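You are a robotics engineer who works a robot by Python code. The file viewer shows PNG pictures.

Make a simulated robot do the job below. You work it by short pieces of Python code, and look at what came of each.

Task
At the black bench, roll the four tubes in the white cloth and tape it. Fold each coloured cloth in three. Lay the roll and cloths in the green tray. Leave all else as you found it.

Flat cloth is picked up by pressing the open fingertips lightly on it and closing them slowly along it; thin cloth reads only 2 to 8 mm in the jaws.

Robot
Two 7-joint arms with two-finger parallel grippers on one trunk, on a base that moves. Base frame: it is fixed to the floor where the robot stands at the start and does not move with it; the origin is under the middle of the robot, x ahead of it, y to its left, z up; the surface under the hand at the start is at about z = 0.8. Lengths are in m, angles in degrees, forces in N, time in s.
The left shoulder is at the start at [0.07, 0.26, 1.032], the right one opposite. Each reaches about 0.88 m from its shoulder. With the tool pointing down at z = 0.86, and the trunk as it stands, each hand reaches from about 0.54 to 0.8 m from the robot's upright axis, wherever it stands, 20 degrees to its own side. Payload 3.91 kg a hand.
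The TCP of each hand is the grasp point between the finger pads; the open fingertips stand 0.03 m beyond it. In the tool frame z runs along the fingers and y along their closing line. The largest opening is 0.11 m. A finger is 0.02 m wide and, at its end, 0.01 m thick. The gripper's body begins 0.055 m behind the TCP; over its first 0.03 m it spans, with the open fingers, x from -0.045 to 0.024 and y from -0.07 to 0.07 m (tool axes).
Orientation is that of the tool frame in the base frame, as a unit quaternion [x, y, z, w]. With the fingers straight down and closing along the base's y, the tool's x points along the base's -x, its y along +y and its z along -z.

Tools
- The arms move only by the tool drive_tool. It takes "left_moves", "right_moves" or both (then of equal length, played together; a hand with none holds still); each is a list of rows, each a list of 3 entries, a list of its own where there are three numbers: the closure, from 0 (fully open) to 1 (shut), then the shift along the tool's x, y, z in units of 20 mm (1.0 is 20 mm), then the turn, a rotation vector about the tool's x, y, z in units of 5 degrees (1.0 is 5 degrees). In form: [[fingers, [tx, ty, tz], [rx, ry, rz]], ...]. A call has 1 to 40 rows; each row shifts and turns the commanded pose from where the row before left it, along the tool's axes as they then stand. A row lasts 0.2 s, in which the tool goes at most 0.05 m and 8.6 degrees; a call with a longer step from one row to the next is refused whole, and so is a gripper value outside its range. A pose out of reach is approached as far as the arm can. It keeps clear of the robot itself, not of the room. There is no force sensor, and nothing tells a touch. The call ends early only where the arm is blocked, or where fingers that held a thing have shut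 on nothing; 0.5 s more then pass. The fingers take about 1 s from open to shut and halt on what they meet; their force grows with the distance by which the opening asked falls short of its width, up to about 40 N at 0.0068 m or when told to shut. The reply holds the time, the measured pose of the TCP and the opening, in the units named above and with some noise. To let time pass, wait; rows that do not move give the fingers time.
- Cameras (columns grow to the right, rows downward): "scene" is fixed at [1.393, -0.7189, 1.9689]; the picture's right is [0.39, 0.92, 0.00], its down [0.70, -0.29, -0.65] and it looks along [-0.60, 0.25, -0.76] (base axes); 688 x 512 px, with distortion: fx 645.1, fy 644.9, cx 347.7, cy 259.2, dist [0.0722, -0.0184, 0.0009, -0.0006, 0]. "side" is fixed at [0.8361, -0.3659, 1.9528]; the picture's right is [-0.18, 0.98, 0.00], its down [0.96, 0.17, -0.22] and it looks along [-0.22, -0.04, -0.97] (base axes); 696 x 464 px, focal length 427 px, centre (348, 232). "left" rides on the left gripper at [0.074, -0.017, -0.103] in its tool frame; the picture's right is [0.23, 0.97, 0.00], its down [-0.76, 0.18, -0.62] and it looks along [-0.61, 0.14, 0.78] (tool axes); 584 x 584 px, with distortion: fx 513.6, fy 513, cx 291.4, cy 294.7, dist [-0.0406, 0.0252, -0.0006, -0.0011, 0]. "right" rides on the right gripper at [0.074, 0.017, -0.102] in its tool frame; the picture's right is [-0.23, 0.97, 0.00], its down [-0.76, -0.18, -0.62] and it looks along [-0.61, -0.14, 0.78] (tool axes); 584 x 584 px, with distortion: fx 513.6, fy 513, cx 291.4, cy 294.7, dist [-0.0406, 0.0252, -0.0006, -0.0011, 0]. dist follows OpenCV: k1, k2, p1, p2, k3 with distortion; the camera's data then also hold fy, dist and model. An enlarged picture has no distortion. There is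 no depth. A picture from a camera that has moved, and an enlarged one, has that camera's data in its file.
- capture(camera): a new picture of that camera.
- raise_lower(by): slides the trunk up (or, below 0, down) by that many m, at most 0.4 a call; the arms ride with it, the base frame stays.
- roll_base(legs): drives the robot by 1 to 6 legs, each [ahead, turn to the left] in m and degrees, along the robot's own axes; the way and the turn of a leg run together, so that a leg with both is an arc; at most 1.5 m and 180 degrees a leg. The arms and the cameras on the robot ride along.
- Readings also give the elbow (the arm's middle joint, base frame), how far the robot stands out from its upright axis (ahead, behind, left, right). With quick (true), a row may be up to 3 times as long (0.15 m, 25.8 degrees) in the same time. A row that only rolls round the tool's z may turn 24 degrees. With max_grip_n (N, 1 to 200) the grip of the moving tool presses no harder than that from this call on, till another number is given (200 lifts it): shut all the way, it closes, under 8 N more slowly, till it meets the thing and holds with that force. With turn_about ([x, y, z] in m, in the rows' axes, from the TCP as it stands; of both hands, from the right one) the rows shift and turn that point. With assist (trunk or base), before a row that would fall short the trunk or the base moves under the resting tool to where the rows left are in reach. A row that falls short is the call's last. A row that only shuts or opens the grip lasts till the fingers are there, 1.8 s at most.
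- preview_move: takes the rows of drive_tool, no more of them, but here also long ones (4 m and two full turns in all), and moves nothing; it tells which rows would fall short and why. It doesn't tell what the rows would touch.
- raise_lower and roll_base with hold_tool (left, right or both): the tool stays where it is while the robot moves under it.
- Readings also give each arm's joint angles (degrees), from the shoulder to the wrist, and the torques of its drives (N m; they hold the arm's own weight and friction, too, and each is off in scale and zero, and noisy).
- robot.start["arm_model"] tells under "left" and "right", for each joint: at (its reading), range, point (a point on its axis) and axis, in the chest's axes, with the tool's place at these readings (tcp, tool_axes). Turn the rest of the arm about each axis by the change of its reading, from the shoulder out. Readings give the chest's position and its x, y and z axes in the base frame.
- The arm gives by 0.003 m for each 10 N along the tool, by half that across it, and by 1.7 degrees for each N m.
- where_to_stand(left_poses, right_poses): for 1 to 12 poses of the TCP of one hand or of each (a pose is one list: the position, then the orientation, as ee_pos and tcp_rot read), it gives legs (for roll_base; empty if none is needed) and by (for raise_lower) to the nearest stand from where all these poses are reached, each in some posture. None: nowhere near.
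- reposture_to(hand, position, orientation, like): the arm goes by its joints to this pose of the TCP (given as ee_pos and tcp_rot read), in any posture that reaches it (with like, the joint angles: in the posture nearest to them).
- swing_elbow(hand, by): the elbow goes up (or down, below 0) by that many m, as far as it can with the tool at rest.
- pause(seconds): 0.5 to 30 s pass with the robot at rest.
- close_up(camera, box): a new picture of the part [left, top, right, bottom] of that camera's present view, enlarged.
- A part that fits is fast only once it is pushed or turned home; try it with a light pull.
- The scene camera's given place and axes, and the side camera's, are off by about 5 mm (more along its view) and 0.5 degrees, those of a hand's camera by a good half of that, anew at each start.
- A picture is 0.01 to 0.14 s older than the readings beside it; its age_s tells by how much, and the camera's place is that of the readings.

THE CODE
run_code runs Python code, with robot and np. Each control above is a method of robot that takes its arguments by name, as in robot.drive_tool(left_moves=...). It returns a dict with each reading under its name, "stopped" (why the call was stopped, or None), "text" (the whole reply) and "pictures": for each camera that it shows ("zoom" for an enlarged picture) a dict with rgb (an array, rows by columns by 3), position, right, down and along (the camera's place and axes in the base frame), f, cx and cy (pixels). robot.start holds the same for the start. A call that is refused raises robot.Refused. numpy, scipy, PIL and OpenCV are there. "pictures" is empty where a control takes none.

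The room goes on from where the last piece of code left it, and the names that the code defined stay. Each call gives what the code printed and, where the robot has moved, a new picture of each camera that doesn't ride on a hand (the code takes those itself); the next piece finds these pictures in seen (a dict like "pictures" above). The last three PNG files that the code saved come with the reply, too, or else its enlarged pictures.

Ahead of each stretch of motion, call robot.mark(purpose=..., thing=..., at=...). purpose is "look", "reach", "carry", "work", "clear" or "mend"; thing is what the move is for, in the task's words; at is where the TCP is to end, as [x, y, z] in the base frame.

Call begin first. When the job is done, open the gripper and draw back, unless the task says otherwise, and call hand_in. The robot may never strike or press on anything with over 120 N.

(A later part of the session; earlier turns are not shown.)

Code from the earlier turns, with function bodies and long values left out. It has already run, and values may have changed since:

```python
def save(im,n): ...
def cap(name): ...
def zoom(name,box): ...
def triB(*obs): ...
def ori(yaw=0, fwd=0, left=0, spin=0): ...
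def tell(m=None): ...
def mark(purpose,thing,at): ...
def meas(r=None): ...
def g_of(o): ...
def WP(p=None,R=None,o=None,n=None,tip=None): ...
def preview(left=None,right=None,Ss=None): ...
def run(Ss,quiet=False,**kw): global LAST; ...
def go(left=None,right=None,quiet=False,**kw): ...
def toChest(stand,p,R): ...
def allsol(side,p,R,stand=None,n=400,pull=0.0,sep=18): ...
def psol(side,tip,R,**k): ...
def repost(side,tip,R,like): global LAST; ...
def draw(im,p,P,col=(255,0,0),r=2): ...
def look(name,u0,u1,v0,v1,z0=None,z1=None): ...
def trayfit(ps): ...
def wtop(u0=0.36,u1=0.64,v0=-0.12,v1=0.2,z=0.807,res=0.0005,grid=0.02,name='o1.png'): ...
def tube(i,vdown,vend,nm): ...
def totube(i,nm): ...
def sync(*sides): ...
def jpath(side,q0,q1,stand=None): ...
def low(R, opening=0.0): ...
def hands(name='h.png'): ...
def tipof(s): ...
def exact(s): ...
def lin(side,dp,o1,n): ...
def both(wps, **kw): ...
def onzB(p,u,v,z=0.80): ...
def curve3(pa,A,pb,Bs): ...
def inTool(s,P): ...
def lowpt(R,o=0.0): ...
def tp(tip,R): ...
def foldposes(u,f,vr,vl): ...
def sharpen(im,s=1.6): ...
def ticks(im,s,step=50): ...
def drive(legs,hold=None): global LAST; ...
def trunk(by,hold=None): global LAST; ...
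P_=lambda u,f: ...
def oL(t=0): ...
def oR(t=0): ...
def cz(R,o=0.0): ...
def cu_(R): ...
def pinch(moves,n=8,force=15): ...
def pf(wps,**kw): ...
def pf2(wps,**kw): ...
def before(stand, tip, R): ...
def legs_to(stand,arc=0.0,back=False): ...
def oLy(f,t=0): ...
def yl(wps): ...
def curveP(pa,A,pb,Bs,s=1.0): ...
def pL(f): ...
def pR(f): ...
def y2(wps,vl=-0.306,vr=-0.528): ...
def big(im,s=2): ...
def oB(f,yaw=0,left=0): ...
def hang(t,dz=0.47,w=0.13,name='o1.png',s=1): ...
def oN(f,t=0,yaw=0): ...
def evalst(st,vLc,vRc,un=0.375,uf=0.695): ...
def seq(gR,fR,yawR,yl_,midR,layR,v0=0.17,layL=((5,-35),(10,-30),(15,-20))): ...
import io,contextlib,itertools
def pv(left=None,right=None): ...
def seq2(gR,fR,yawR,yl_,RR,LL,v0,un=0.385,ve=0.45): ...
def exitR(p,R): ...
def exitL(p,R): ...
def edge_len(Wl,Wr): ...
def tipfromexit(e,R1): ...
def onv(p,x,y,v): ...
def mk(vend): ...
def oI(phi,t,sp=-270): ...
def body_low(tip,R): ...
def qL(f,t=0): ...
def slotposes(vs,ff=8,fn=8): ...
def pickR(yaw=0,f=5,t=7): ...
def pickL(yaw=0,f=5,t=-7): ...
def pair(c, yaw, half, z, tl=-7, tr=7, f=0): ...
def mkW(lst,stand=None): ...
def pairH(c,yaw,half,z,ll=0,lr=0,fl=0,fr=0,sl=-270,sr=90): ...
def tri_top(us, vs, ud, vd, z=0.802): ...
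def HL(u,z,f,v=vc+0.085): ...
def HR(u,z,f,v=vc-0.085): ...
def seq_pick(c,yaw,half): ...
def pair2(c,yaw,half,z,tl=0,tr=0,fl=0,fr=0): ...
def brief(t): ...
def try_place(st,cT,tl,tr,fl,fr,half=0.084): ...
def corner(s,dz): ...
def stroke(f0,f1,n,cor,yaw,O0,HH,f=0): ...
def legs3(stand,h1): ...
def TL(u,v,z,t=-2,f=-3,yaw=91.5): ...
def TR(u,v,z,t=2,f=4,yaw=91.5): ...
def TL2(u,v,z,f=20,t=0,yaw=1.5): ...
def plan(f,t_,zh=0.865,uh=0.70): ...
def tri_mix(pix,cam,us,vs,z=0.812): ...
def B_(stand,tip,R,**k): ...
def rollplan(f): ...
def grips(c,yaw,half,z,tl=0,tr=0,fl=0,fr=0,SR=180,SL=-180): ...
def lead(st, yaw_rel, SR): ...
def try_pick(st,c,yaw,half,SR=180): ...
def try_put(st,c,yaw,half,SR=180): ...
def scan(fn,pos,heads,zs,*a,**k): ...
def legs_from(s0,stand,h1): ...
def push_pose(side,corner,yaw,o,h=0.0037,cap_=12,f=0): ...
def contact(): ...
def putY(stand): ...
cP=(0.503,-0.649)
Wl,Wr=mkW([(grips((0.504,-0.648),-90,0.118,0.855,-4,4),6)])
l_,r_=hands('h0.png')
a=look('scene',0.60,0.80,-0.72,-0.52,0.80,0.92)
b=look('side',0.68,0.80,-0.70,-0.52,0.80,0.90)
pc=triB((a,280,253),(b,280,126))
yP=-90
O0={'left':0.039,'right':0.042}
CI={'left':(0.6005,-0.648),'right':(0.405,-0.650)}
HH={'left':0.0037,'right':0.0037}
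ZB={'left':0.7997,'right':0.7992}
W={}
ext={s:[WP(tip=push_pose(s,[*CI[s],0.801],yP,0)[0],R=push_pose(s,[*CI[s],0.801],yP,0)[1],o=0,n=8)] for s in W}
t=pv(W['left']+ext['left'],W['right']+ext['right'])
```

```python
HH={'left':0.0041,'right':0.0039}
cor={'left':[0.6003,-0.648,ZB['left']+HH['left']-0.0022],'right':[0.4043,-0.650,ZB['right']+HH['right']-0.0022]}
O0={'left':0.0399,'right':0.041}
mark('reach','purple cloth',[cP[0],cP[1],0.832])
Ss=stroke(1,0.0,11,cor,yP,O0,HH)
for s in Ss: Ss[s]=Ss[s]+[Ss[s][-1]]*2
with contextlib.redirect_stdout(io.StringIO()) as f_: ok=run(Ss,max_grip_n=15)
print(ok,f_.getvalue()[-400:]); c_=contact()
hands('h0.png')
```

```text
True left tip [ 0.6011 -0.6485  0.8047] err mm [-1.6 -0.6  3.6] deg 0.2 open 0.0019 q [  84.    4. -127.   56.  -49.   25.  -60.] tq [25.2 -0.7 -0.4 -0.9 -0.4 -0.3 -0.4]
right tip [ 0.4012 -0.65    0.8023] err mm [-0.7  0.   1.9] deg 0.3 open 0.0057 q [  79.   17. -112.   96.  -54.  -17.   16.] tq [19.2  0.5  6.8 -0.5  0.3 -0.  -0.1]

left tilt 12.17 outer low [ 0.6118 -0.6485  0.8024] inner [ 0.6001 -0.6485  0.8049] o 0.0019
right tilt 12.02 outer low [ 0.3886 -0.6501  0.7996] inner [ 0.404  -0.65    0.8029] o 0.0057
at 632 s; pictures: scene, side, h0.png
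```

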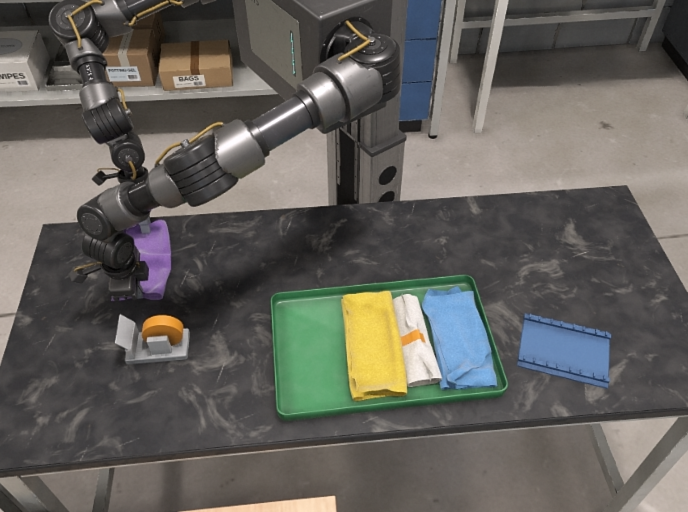

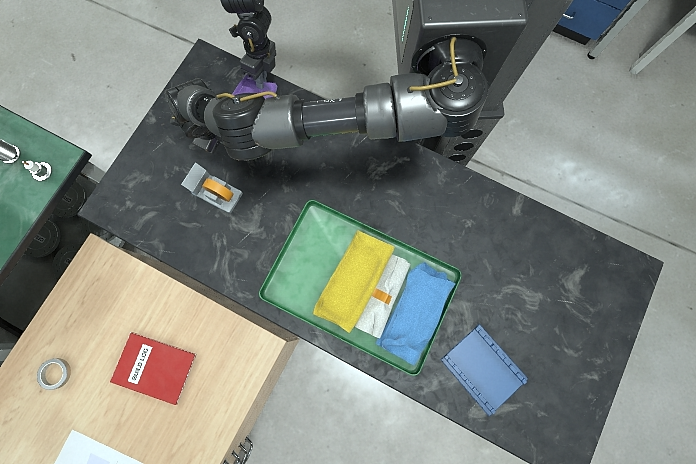

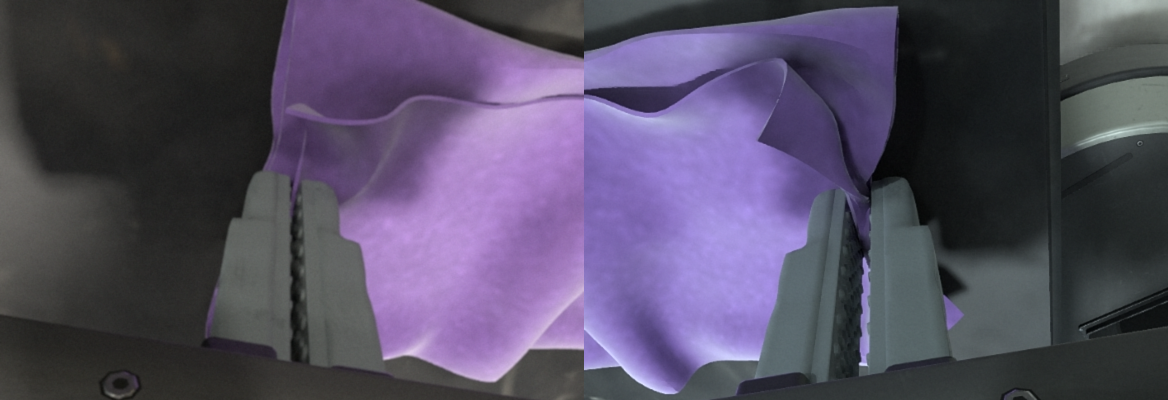

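```python
mark('mend','purple cloth',[0.62,-0.648,0.84])
t_,R=push_pose('left',[0.6205,-0.648,0.8030],yP,0.0,0.0041)
t2,R2=push_pose('left',[0.6005,-0.648,0.816],yP,0.04,0.0023)
go([WP(tip=t_,R=R,n=6),WP(tip=t_+[0.003,0,0.008],o=0.012,n=2),WP(tip=t2+[0.002,0,0.004],R=R2,o=0.04,n=4)],None)
l_,r_=hands('h0.png')
a=look('scene',0.36,0.66,-0.73,-0.56,0.80,0.84); save(a['rgb'],'a.png')
```

```text
left tip [ 0.6217 -0.6476  0.8197] err mm [-0.8  0.5  0.7] deg 0.1 open 0.0399 q [  87.    3. -128.   61.  -53.   17.  -56.] tq [29.5 -0.7  1.8 -0.6 -0.2  0.1 -0.2]
at 635 s; pictures: scene, side, h0.png, a.png
```

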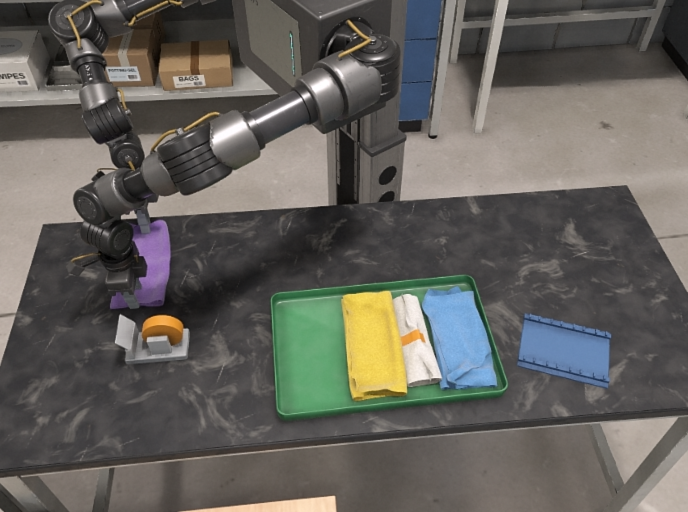

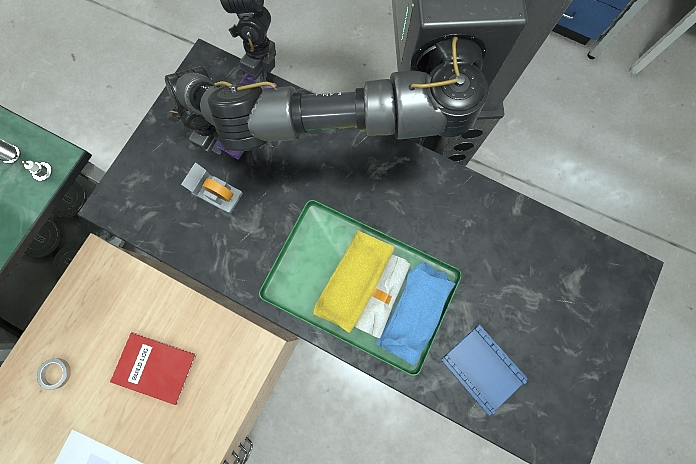

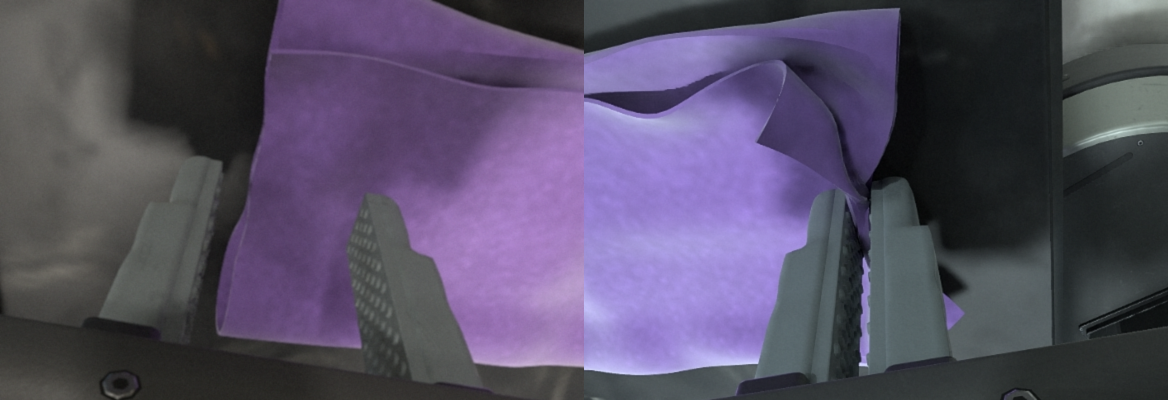

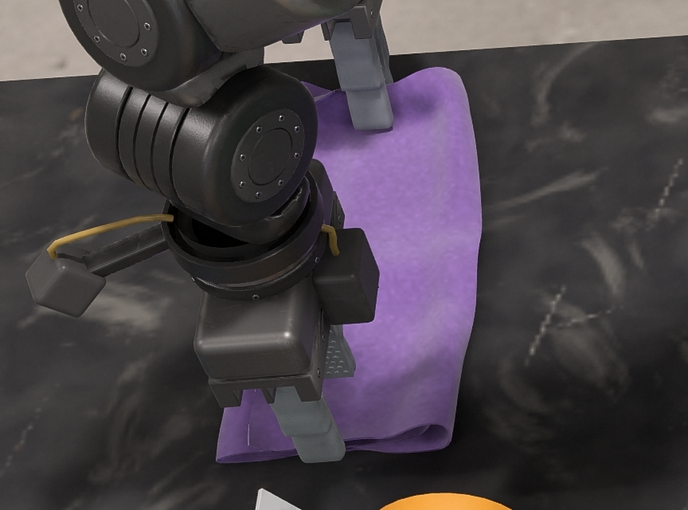

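```python
E=[onzB(l_,*p_,0.803) for p_ in [(262,125),(250,170),(238,220)]]; print(np.round(E,4))
ue=np.interp(-0.648,[e_[1] for e_ in E],[e_[0] for e_ in E]); print(ue)
hL=0.0023; oL=0.04; cL=[ue+0.005-oL,-0.648,0.8037-0.0026]
t2,R2=push_pose('left',cL,yP,oL,hL)
go([WP(tip=t2+[0,0,0.008],R=R2,n=2),WP(tip=t2,n=2)],None); contact()
def stroke1(side,f0,f1,n,cor,yaw,o0,h,cap_=8):
    out=[]
    for k in range(1,n+1):
        o=o0*(f0+(f1-f0)*k/n); t_,R=push_pose(side,cor,yaw,o,h,cap_=cap_); out.append((t_-0.03*R[:,2],R,g_of(o)))
    return out
with contextlib.redirect_stdout(io.StringIO()) as f_: ok=run({'left':stroke1('left',1,0.55,5,cL,yP,oL,hL)},max_grip_n=15)
print(ok); contact()
l_=cap('left'); z_=zoom('left',[180,100,400,320]); a=look('scene',0.58,0.66,-0.72,-0.58,0.80,0.83); save(np.hstack([l_['rgb'][:510],z_['rgb'][:510],a['rgb']]),'h0.png')
```

```text
[[ 0.6307 -0.6652  0.803 ]
 [ 0.6316 -0.6502  0.803 ]
 [ 0.6324 -0.6316  0.803 ]]
0.6317101999382163
left tip [ 0.6167 -0.6479  0.802 ] err mm [0.1 0.2 1.9] deg 0.2 open 0.0399 q [  85.    2. -129.   59.  -52.   17.  -56.] tq [27.4 -1.7  0.9 -0.6 -0.2  0.2 -0.4]
left tilt 2.77 outer low [ 0.6466 -0.6479  0.8006] inner [ 0.5968 -0.6479  0.803 ] o 0.0399
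right tilt 12.02 outer low [ 0.3892 -0.6504  0.7995] inner [ 0.4045 -0.6504  0.8028] o 0.0057
True
left tilt 4.08 outer low [ 0.6272 -0.648   0.8006] inner [ 0.596  -0.648   0.8028] o 0.0213
right tilt 12.02 outer low [ 0.3891 -0.6503  0.7995] inner [ 0.4045 -0.6503  0.8028] o 0.0057
at 637 s; pictures: scene, side, h0.png
```

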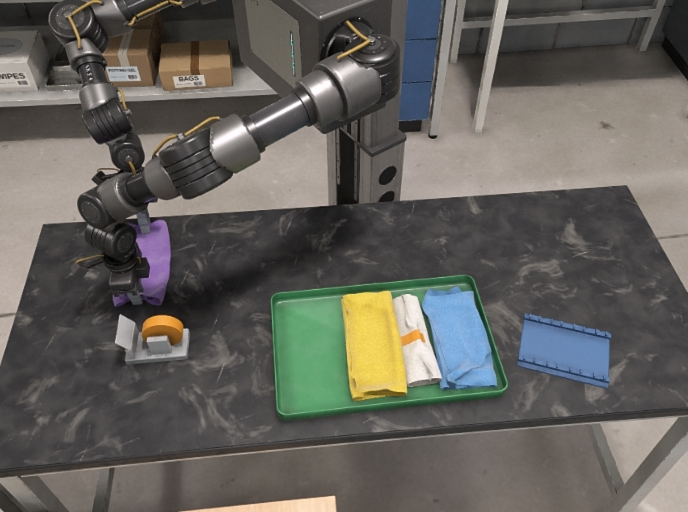

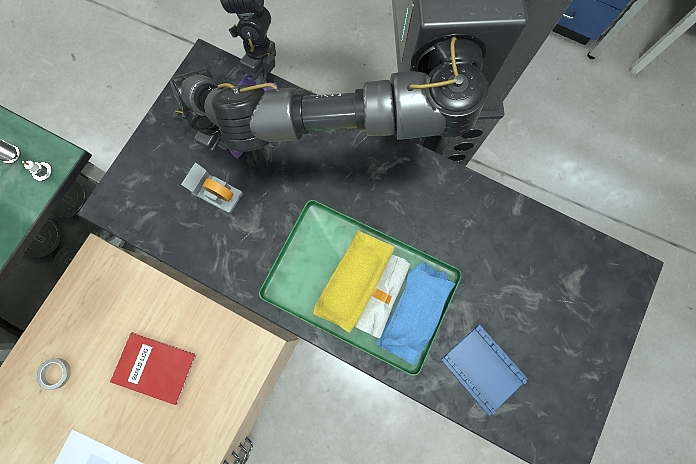

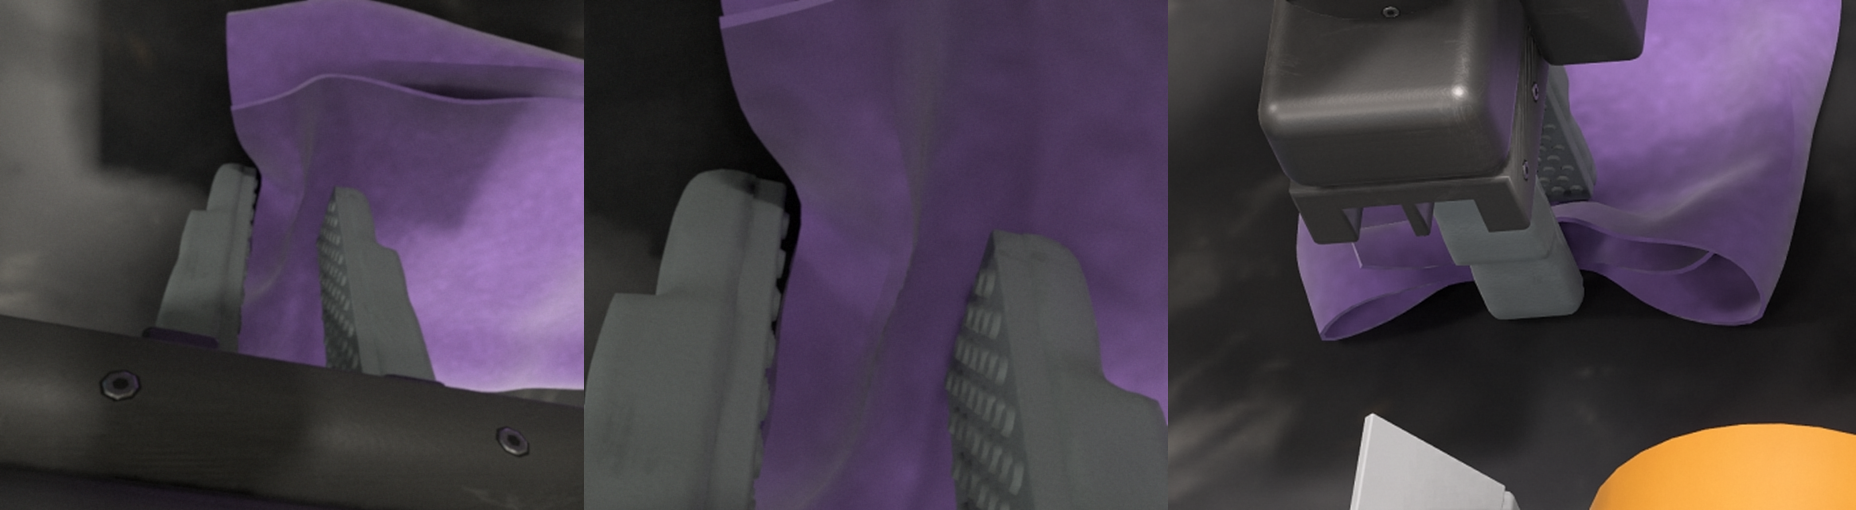

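```python
S=stroke1('left',0.55,0.0,6,cL,yP,oL,hL,cap_=9); S+= [S[-1]]*2
with contextlib.redirect_stdout(io.StringIO()) as f_: ok=run({'left':S},max_grip_n=15)
print(ok); contact(); m=meas(); hands('h1.png')
tl_=m['left'][0]+0.03*m['left'][1][:,2]; tr_=m['right'][0]+0.03*m['right'][1][:,2]; cG=(tl_+tr_)[:2]/2; hG=np.linalg.norm(tl_-tr_)/2; print(cG,hG)
if ok and m['left'][2]>0.0027:
    Wl,Wr=mkW([(grips(cG,yP,hG-0.005,0.865,-11,12),7)]); t=pv(Wl,Wr); print(brief(t))
    if 'every row' in t:
        mark('carry','purple cloth',[0.795,-0.268,0.84])
        go(Wl,Wr); hands('h0.png')
        a=look('scene',0.36,0.66,-0.73,-0.56,0.80,0.88); save(a['rgb'],'a.png')
```

```text
True
left tilt 8.98 outer low [ 0.6119 -0.6477  0.8005] inner [ 0.596  -0.6478  0.803 ] o 0.0061
right tilt 12.02 outer low [ 0.3891 -0.6502  0.7995] inner [ 0.4045 -0.6502  0.8028] o 0.0057
[ 0.5003 -0.649 ] 0.09868267078731048
OK
left tip [ 0.5934 -0.649   0.8652] err mm [-0.7 -0.   0.3] deg 0.3 open 0.0057 q [  91.    6. -123.   66.  -54.   22.  -55.] tq [29.  -1.   2.2 -0.6 -0.1  0.3 -0.4]
right tip [ 0.4058 -0.6492  0.8651] err mm [-0.8 -0.3  0.2] deg 0.2 open 0.0049 q [  85.   18. -108.  102.  -60.  -14.   22.] tq [20.8  0.6  8.1 -0.5  0.4 -0.1 -0.1]
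at 642 s; pictures: scene, side, h1.png, h0.png, a.png
```

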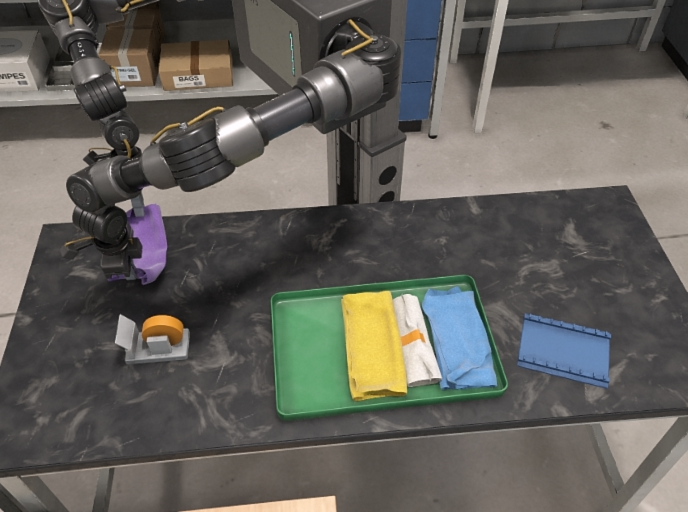

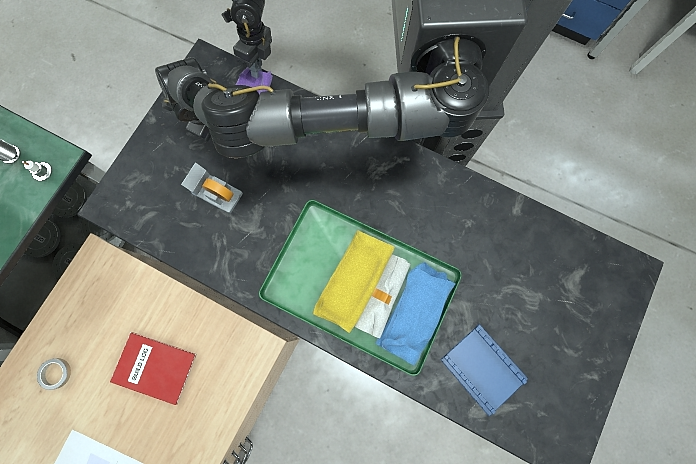

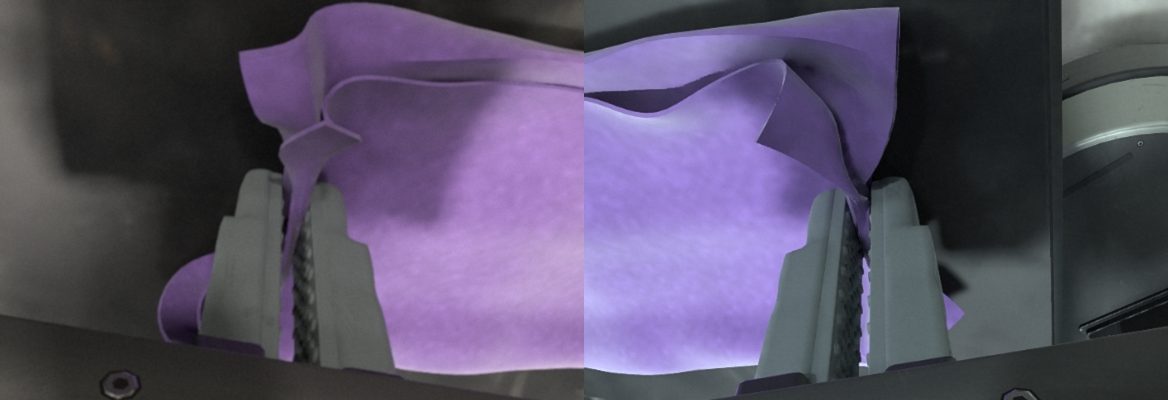

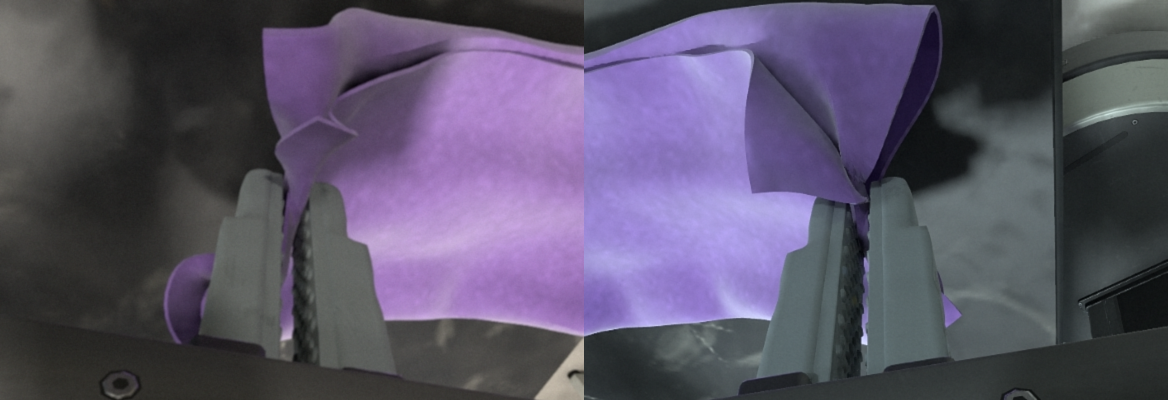

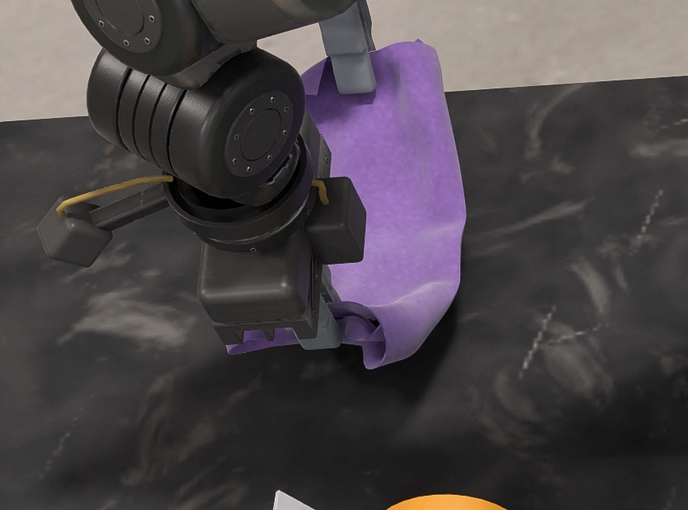

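```python
s0=meas()['stand']; stS=(s0[0],s0[1],-26,s0[3]); sP=(0.797,-0.268); yS=-88.5
KP=(-6,12,4,-4); KP2=(0,3,3,-3)
W0=mkW([(grips((0.51,-0.635),-93,0.093,0.94,-10,12),5)])
W1=mkW([(grips(sP,yS,0.093,0.96,*KP),9)],stS)
X=mkW([(grips(sP,yS,0.0985,0.812,*KP),7),(grips(sP,yS,0.120,0.806,*KP2),3),(grips(sP,yS,0.120,0.87,*KP2),3)],stS)
t=pv(W0[0]+W1[0]+X[0],W0[1]+W1[1]+X[1]); print(brief(t))
if 'every row' in t:
    go(W0[0]+W1[0],W0[1]+W1[1])
    drive([[0,-26-s0[2]]]); tell()
    Wl,Wr=mkW([(grips(sP,yS,0.0965,0.842,*KP),8)]); X=mkW([(grips(sP,yS,0.0985,0.812,*KP),3),(grips(sP,yS,0.120,0.806,*KP2),3),(grips(sP,yS,0.120,0.87,*KP2),3)])
    t=pv(Wl+X[0],Wr+X[1]); print(brief(t))
    if 'every row' in t:
        go(Wl,Wr); l_,r_=hands('h0.png')
        a=look('scene',0.62,0.96,-0.36,-0.16,0.80,0.86); b=look('side',0.62,0.96,-0.36,-0.16,0.80,0.86); save(np.hstack([a['rgb'][:464],b['rgb']]),'a.png')
```

```text
OK
left tip [ 0.735  -0.6224  0.9603] err mm [-0.6 -0.2  0.3] deg 0.4 open 0.0053 q [ 103.   16. -129.   65.  -58.   32.  -99.] tq [29.2 -1.6  1.9 -1.5 -0.2  0.1 -0.3]
right tip [ 0.5763 -0.5244  0.96  ] err mm [-1.2 -0.5  0. ] deg 0.2 open 0.0049 q [  93.  -14. -100.   83.  -72.   -5.   69.] tq [19.8  2.3  8.9 -0.9  0.4 -0.  -0. ]
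left tcp [ 0.8936 -0.2617  0.9901] tip [ 0.8907 -0.2638  0.9603] z [-0.1  -0.07 -0.99] y [-0.99 -0.03  0.1 ] open 0.0053 q [ 103.   16. -129.   65.  -58.   32.  -99.]
right tcp [ 0.6977 -0.2722  0.9897] tip [ 0.7038 -0.27    0.9604] z [ 0.2   0.07 -0.98] y [-0.98 -0.03 -0.21] open 0.0049 q [  93.  -14. -100.   83.  -72.   -5.   69.]
stand [  0.219  -0.185 -25.946   1.274] t 648.0
OK
left tip [ 0.8933 -0.2666  0.8421] err mm [-0.3 -1.2  0.1] deg 0.3 open 0.0053 q [  87.   13. -126.   51.  -57.   26. -107.] tq [30.4 -0.1  1.2 -0.8 -0.2  0.1 -0.2]
right tip [ 0.7    -0.2711  0.8418] err mm [-0.5 -0.6 -0.2] deg 0.1 open 0.0049 q [  81.  -15. -109.   75.  -63.  -13.   62.] tq [19.5 -1.8  8.4 -0.3  0.4 -0.  -0.1]
at 650 s; pictures: scene, side, h0.png, a.png
```

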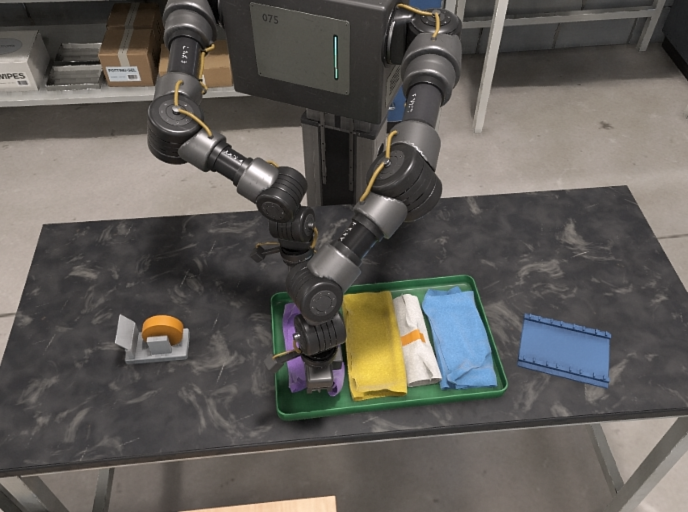

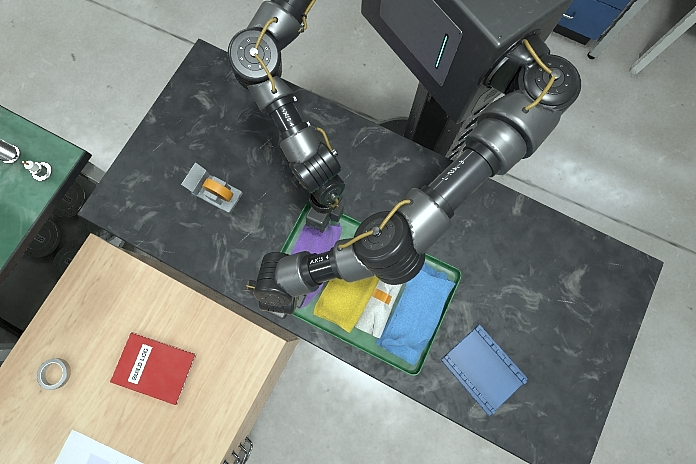

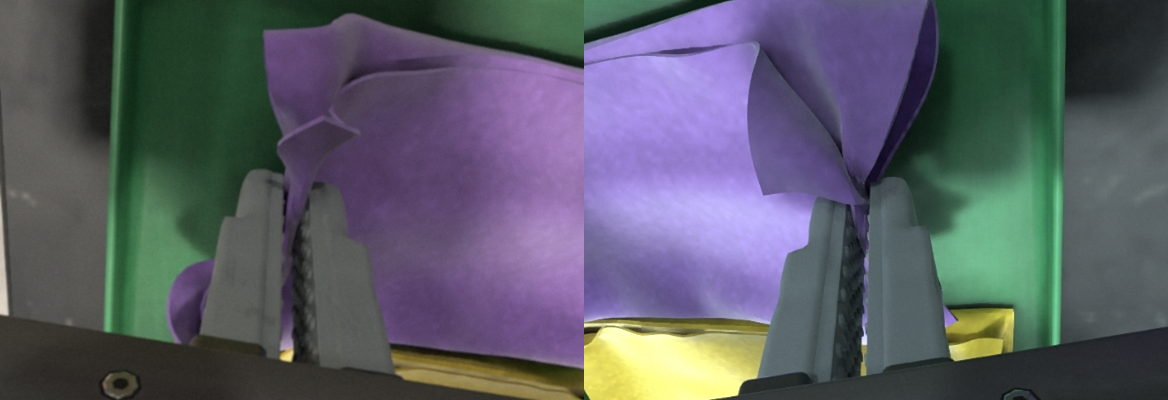

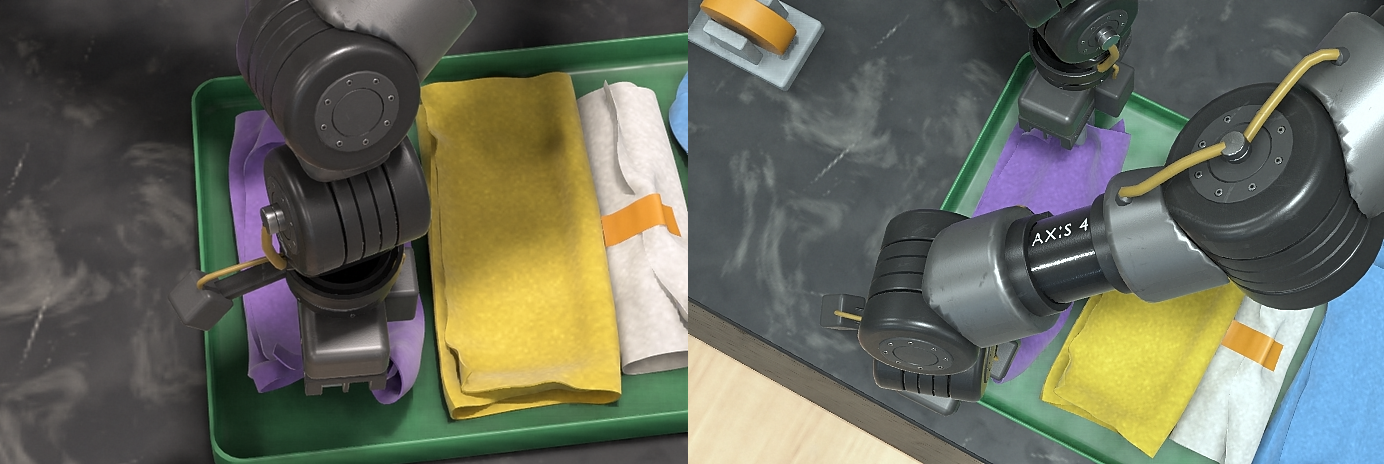

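```python
Wl,Wr=mkW([(grips(sP,yS,0.0985,0.8125,*KP),6)]); go(Wl,Wr)
mark('clear','purple cloth',[sP[0],sP[1],0.845])
Wl,Wr=mkW([(grips(sP,yS,0.1105,0.8135,-4,8,4,-4),5)]); Wl[0]['o']=0.029; Wr[0]['o']=0.029
t=pv(Wl,Wr); print(brief(t))
if 'every row' in t: go(Wl,Wr)
l_,r_=hands('h0.png')
a=look('scene',0.62,0.96,-0.36,-0.16,0.80,0.86); b=look('side',0.62,0.96,-0.36,-0.16,0.80,0.86); save(np.hstack([a['rgb'][:464],b['rgb']]),'a.png')
```

```text
left tip [ 0.8951 -0.2656  0.8131] err mm [-0.5 -0.3  0.6] deg 0.4 open 0.0053 q [  84.   11. -128.   45.  -54.   28. -108.] tq [28.5 -1.1  0.5 -0.8 -0.2  0.2 -0.3]
right tip [ 0.6984 -0.2713  0.8128] err mm [-0.1 -0.7  0.3] deg 0.1 open 0.0049 q [  78.  -15. -111.   72.  -60.  -14.   59.] tq [19.5 -2.7  7.3 -0.1  0.4  0.1 -0.2]
OK
left tip [ 0.9067 -0.2656  0.8133] err mm [-0.7 -0.5 -0.2] deg 0.1 open 0.0293 q [  83.   10. -128.   43.  -54.   28. -109.] tq [29.9 -0.8  0.6 -1.2 -0.2  0.1 -0.3]
right tip [ 0.6866 -0.272   0.8131] err mm [ 0.1 -1.1 -0.4] deg 0.1 open 0.0289 q [  78.  -16. -112.   71.  -62.  -10.   60.] tq [20.  -1.9  7.1 -0.4  0.4  0.1  0. ]
at 653 s; pictures: scene, side, h0.png, a.png
```

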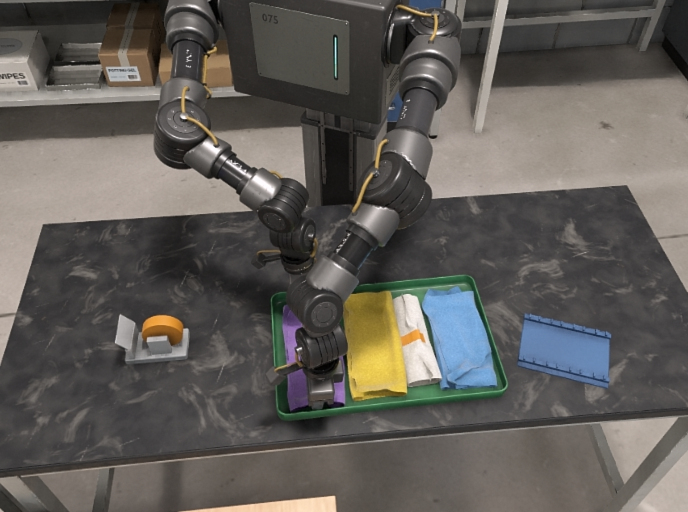

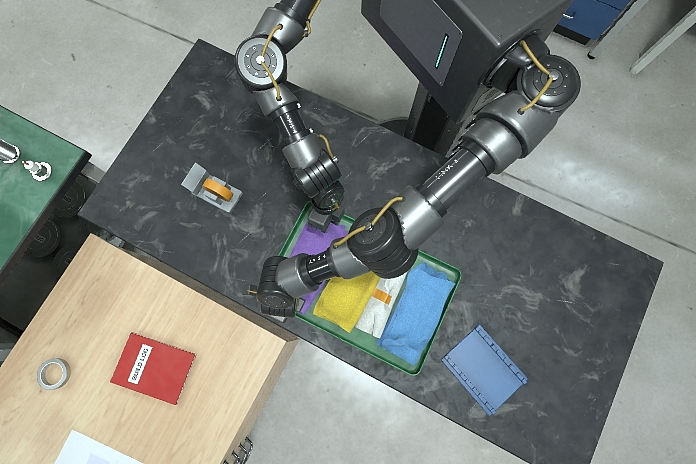

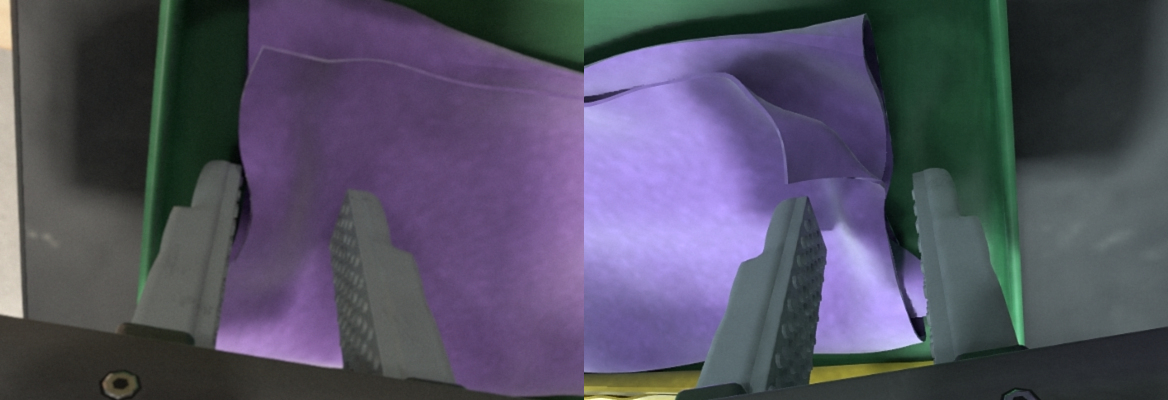

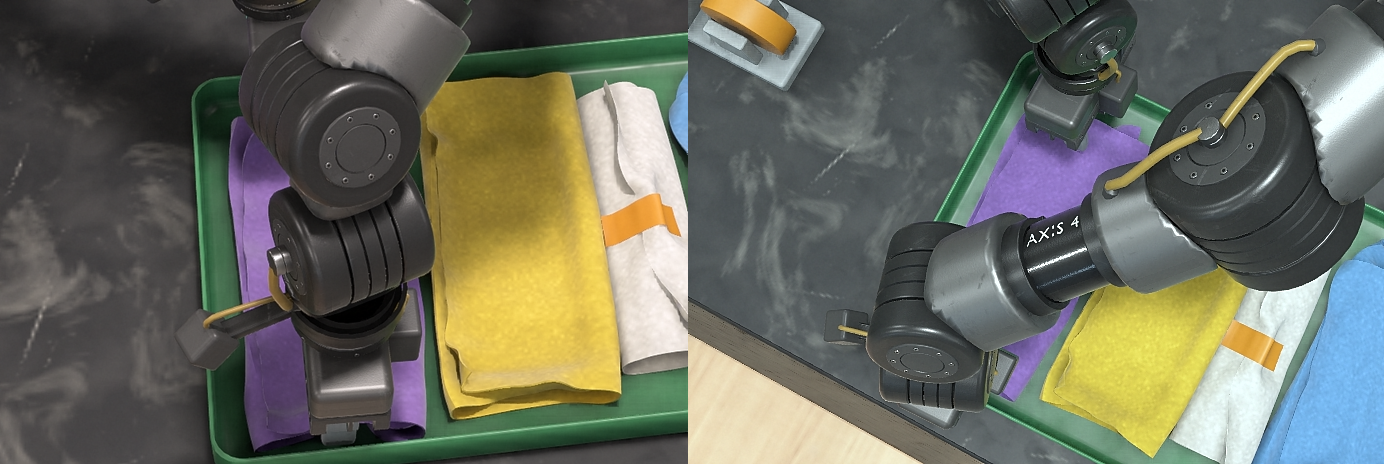

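```python
Wl=[WP(tip=[0.905,-0.265,0.86],n=4),WP(tip=[0.88,-0.16,0.93],R=ori(yS,0,-2,-180),o=0.04,n=6)]
Wr=[WP(tip=[0.688,-0.271,0.86],n=4),WP(tip=[0.70,-0.285,0.875],n=6)]
t=pv(Wl,Wr); print(brief(t))
if 'every row' in t:
    mark('clear','purple cloth',[0.88,-0.16,0.96])
    go(Wl,Wr); l_,r_=hands('h0.png')
    a,b=wtop(0.62,0.96,-0.37,-0.17,z=0.81,res=0.0005,name='o1.png'); save(np.hstack([a['rgb'][:464],b['rgb']]),'a.png')
```

```text
OK
left tip [ 0.8796 -0.1601  0.9302] err mm [-0.3 -0.   0.2] deg 0.2 open 0.0410 q [ 100.   31. -123.   82.  -64.   15. -102.] tq [26.5 -2.4  2.7 -0.4 -0.3  0.2 -0.3]
right tip [ 0.7003 -0.2852  0.8753] err mm [ 0.3 -0.2  0.3] deg 0.1 open 0.0289 q [  85.  -14. -106.   75.  -67.   -6.   62.] tq [20.   0.3  7.5 -0.2  0.4 -0.1 -0. ]
at 656 s; pictures: scene, side, h0.png, o1.png, a.png
```

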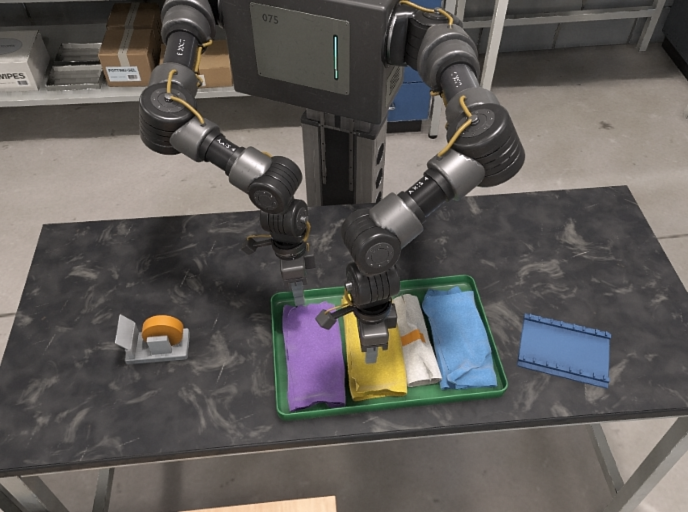

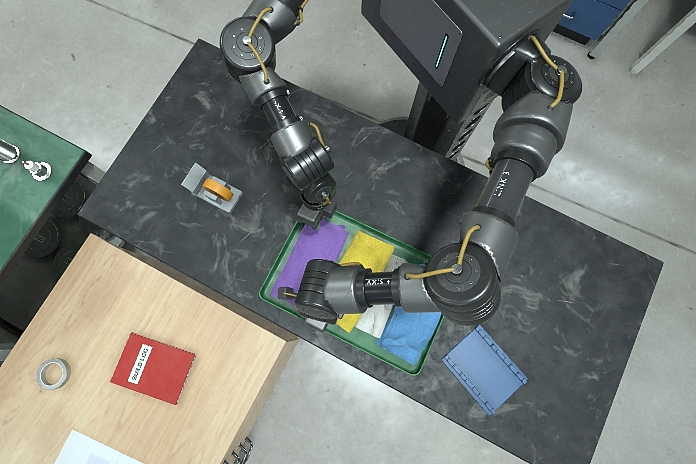

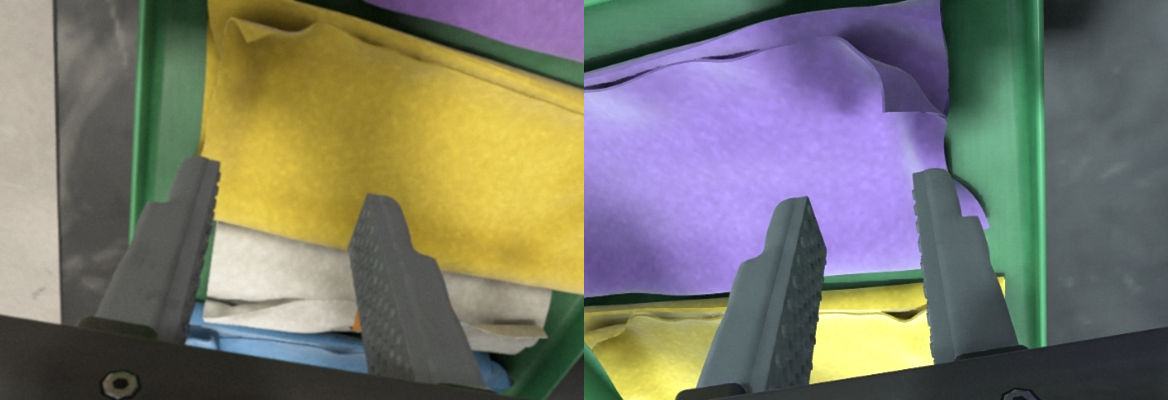

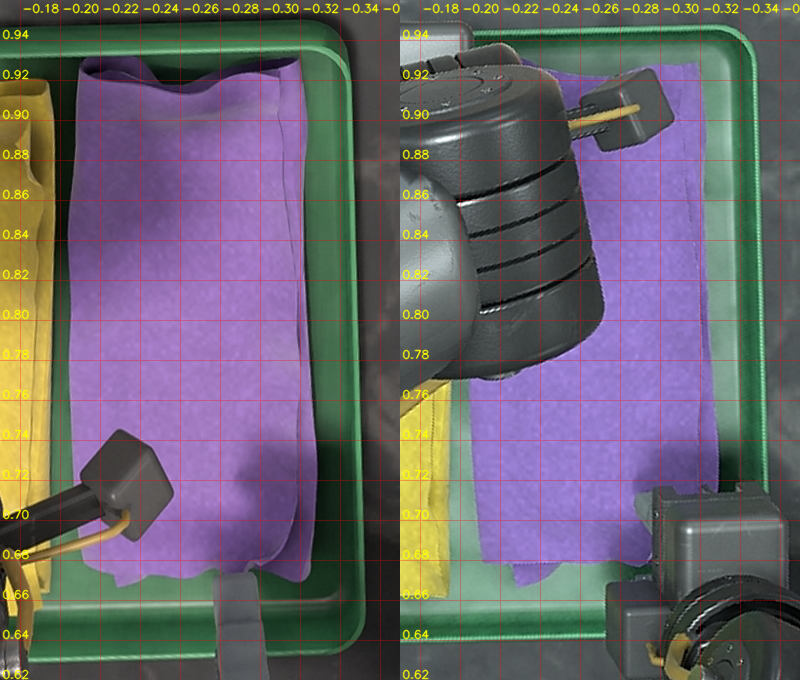

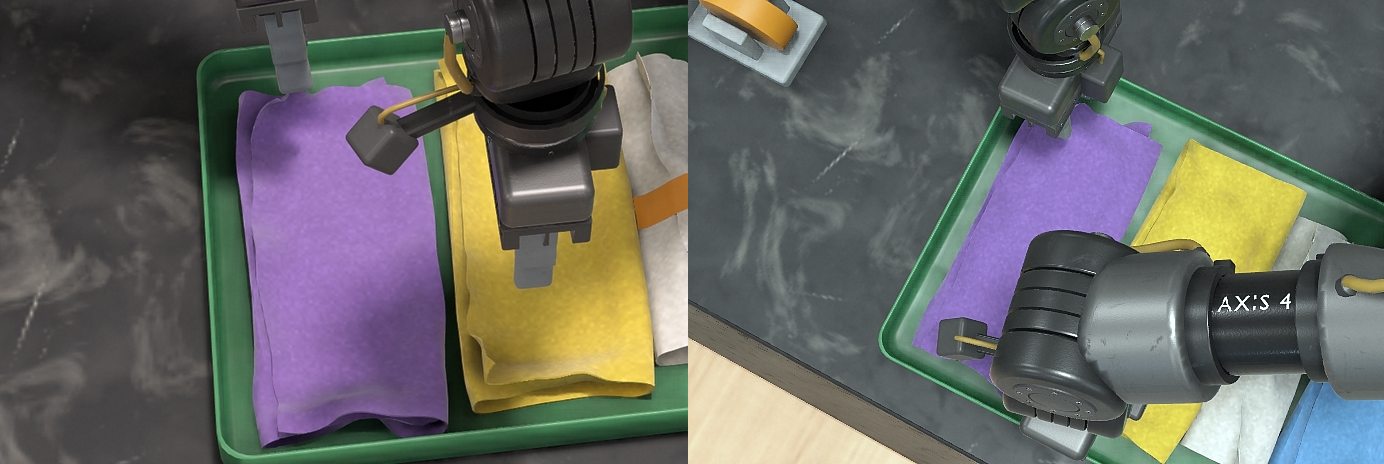

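```python
z_=zoom('right',[220,0,420,200]); a2=look('scene',0.66,0.73,-0.33,-0.25,0.80,0.85); save(np.hstack([z_['rgb'][:510],a2['rgb']]),'c.png')
print(onzB(r_,301,111,0.81),onzB(r_,301,111,0.825),onzB(r_,301,111,0.84)); print(onzB(r_,358,113,0.812),onzB(r_,255,38,0.812))
```

```text
[ 0.6997 -0.288   0.81  ] [ 0.6969 -0.2945  0.825 ] [ 0.6941 -0.3009  0.84  ]
[ 0.6782 -0.2851  0.812 ] [ 0.7103 -0.3173  0.812 ]
at 656 s; pictures: c.png
```

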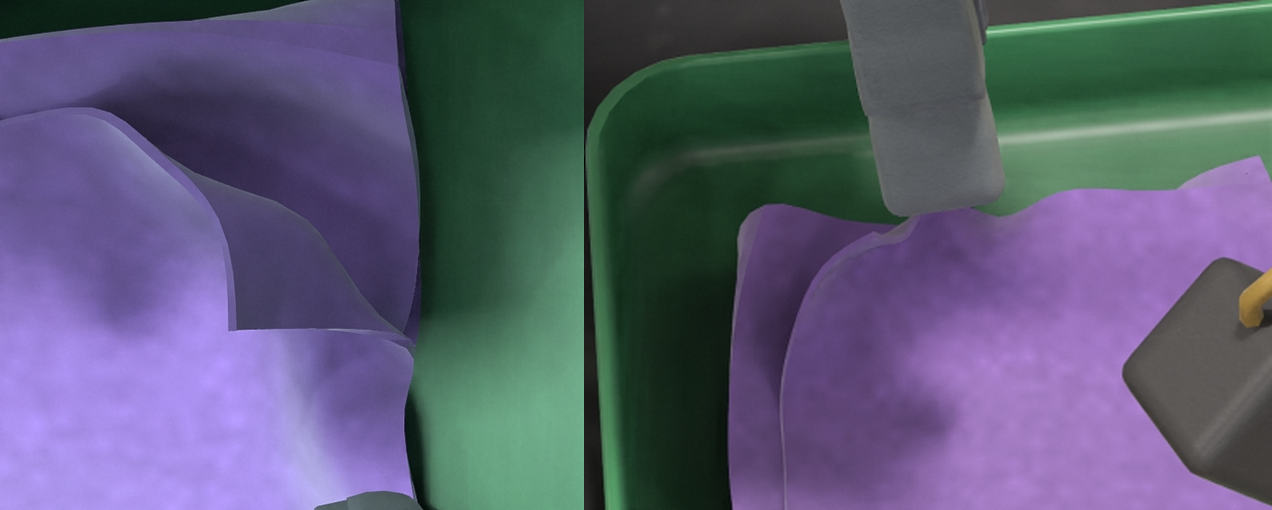

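```python
Wl=[WP(tip=[0.80,-0.12,0.985],o=0.07,n=4),WP(tip=[0.62,-0.07,1.02],R=ori(-70,0,-4,-180),o=0.11,n=7)]
Wr=[WP(tip=[0.66,-0.33,0.95],o=0.07,n=4),WP(tip=[0.54,-0.47,1.01],R=ori(-75,0,6,180),o=0.11,n=7)]
t=pv(Wl,Wr); print(brief(t))
if 'every row' in t:
    mark('clear','green tray',[0.58,-0.27,1.04])
    go(Wl,Wr)
    a,b=wtop(0.62,0.96,-0.37,0.14,z=0.81,res=0.0006,name='o1.png'); print(trayfit([look('side',0.6,1.0,-0.4,0.16)]))
    save(np.hstack([a['rgb'][:464],b['rgb']]),'a.png')
```

```text
l 10, 11 : joint 3, 4 at its end (1 is at the shoul
at 656 s; pictures: scene, side
```

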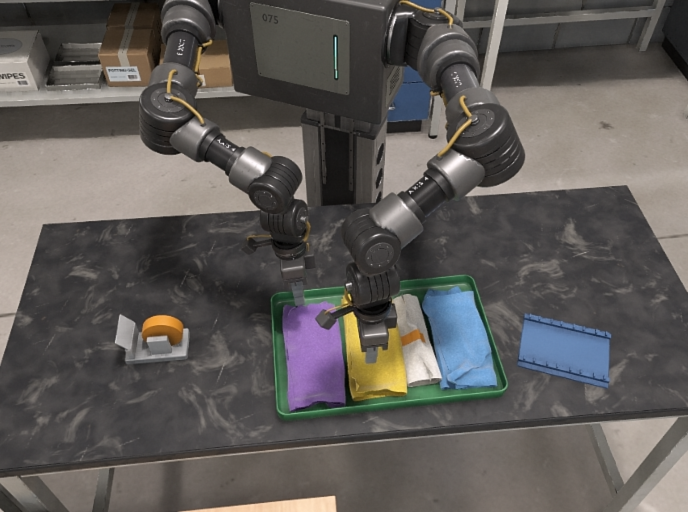

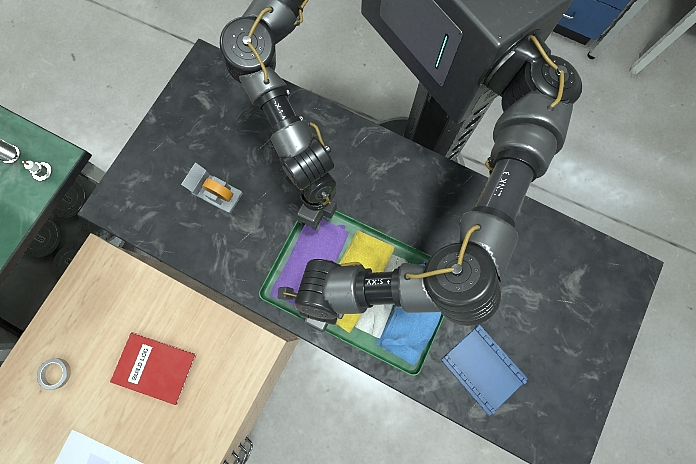

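```python
for pl,pr in [([0.60,-0.22,0.97],[0.49,-0.50,0.97]),([0.62,-0.25,0.96],[0.50,-0.52,0.96])]:
    Wl=[WP(tip=[0.79,-0.18,0.96],o=0.07,n=4),WP(tip=pl,R=ori(-75,0,-4,-180),o=0.11,n=7)]
    Wr=[WP(tip=[0.64,-0.35,0.935],o=0.07,n=4),WP(tip=pr,R=ori(-80,0,6,180),o=0.11,n=7)]
    t=pv(Wl,Wr); print(brief(t))
    if 'every row' in t:
        mark('clear','green tray',[0.55,-0.36,1.0])
        go(Wl,Wr)
        a,b=wtop(0.62,0.96,-0.37,0.14,z=0.81,res=0.0006,name='o1.png'); print(trayfit([look('side',0.6,1.0,-0.4,0.16)]))
        save(np.hstack([a['rgb'][:464],b['rgb']]),'a.png')
        break
```

```text
OK
left tip [ 0.5995 -0.2205  0.9698] err mm [-0.5 -0.5 -0.2] deg 0.1 open 0.1098 q [ 102.   20. -109.  134.  -68.   -0.  -27.] tq [22.3 -0.4  2.6  1.2 -0.1  0.2 -0.3]
right tip [ 0.4897 -0.5004  0.9695] err mm [-0.2 -0.5 -0.5] deg 0.4 open 0.1098 q [ 102.   25. -110.  138.  -70.   -9.   74.] tq [17.8  0.5  6.9 -0.5  0.1  0.   0.1]
((0.7911, -0.1182), (304, 465), 88.56)
at 659 s; pictures: scene, side, o1.png, a.png
```

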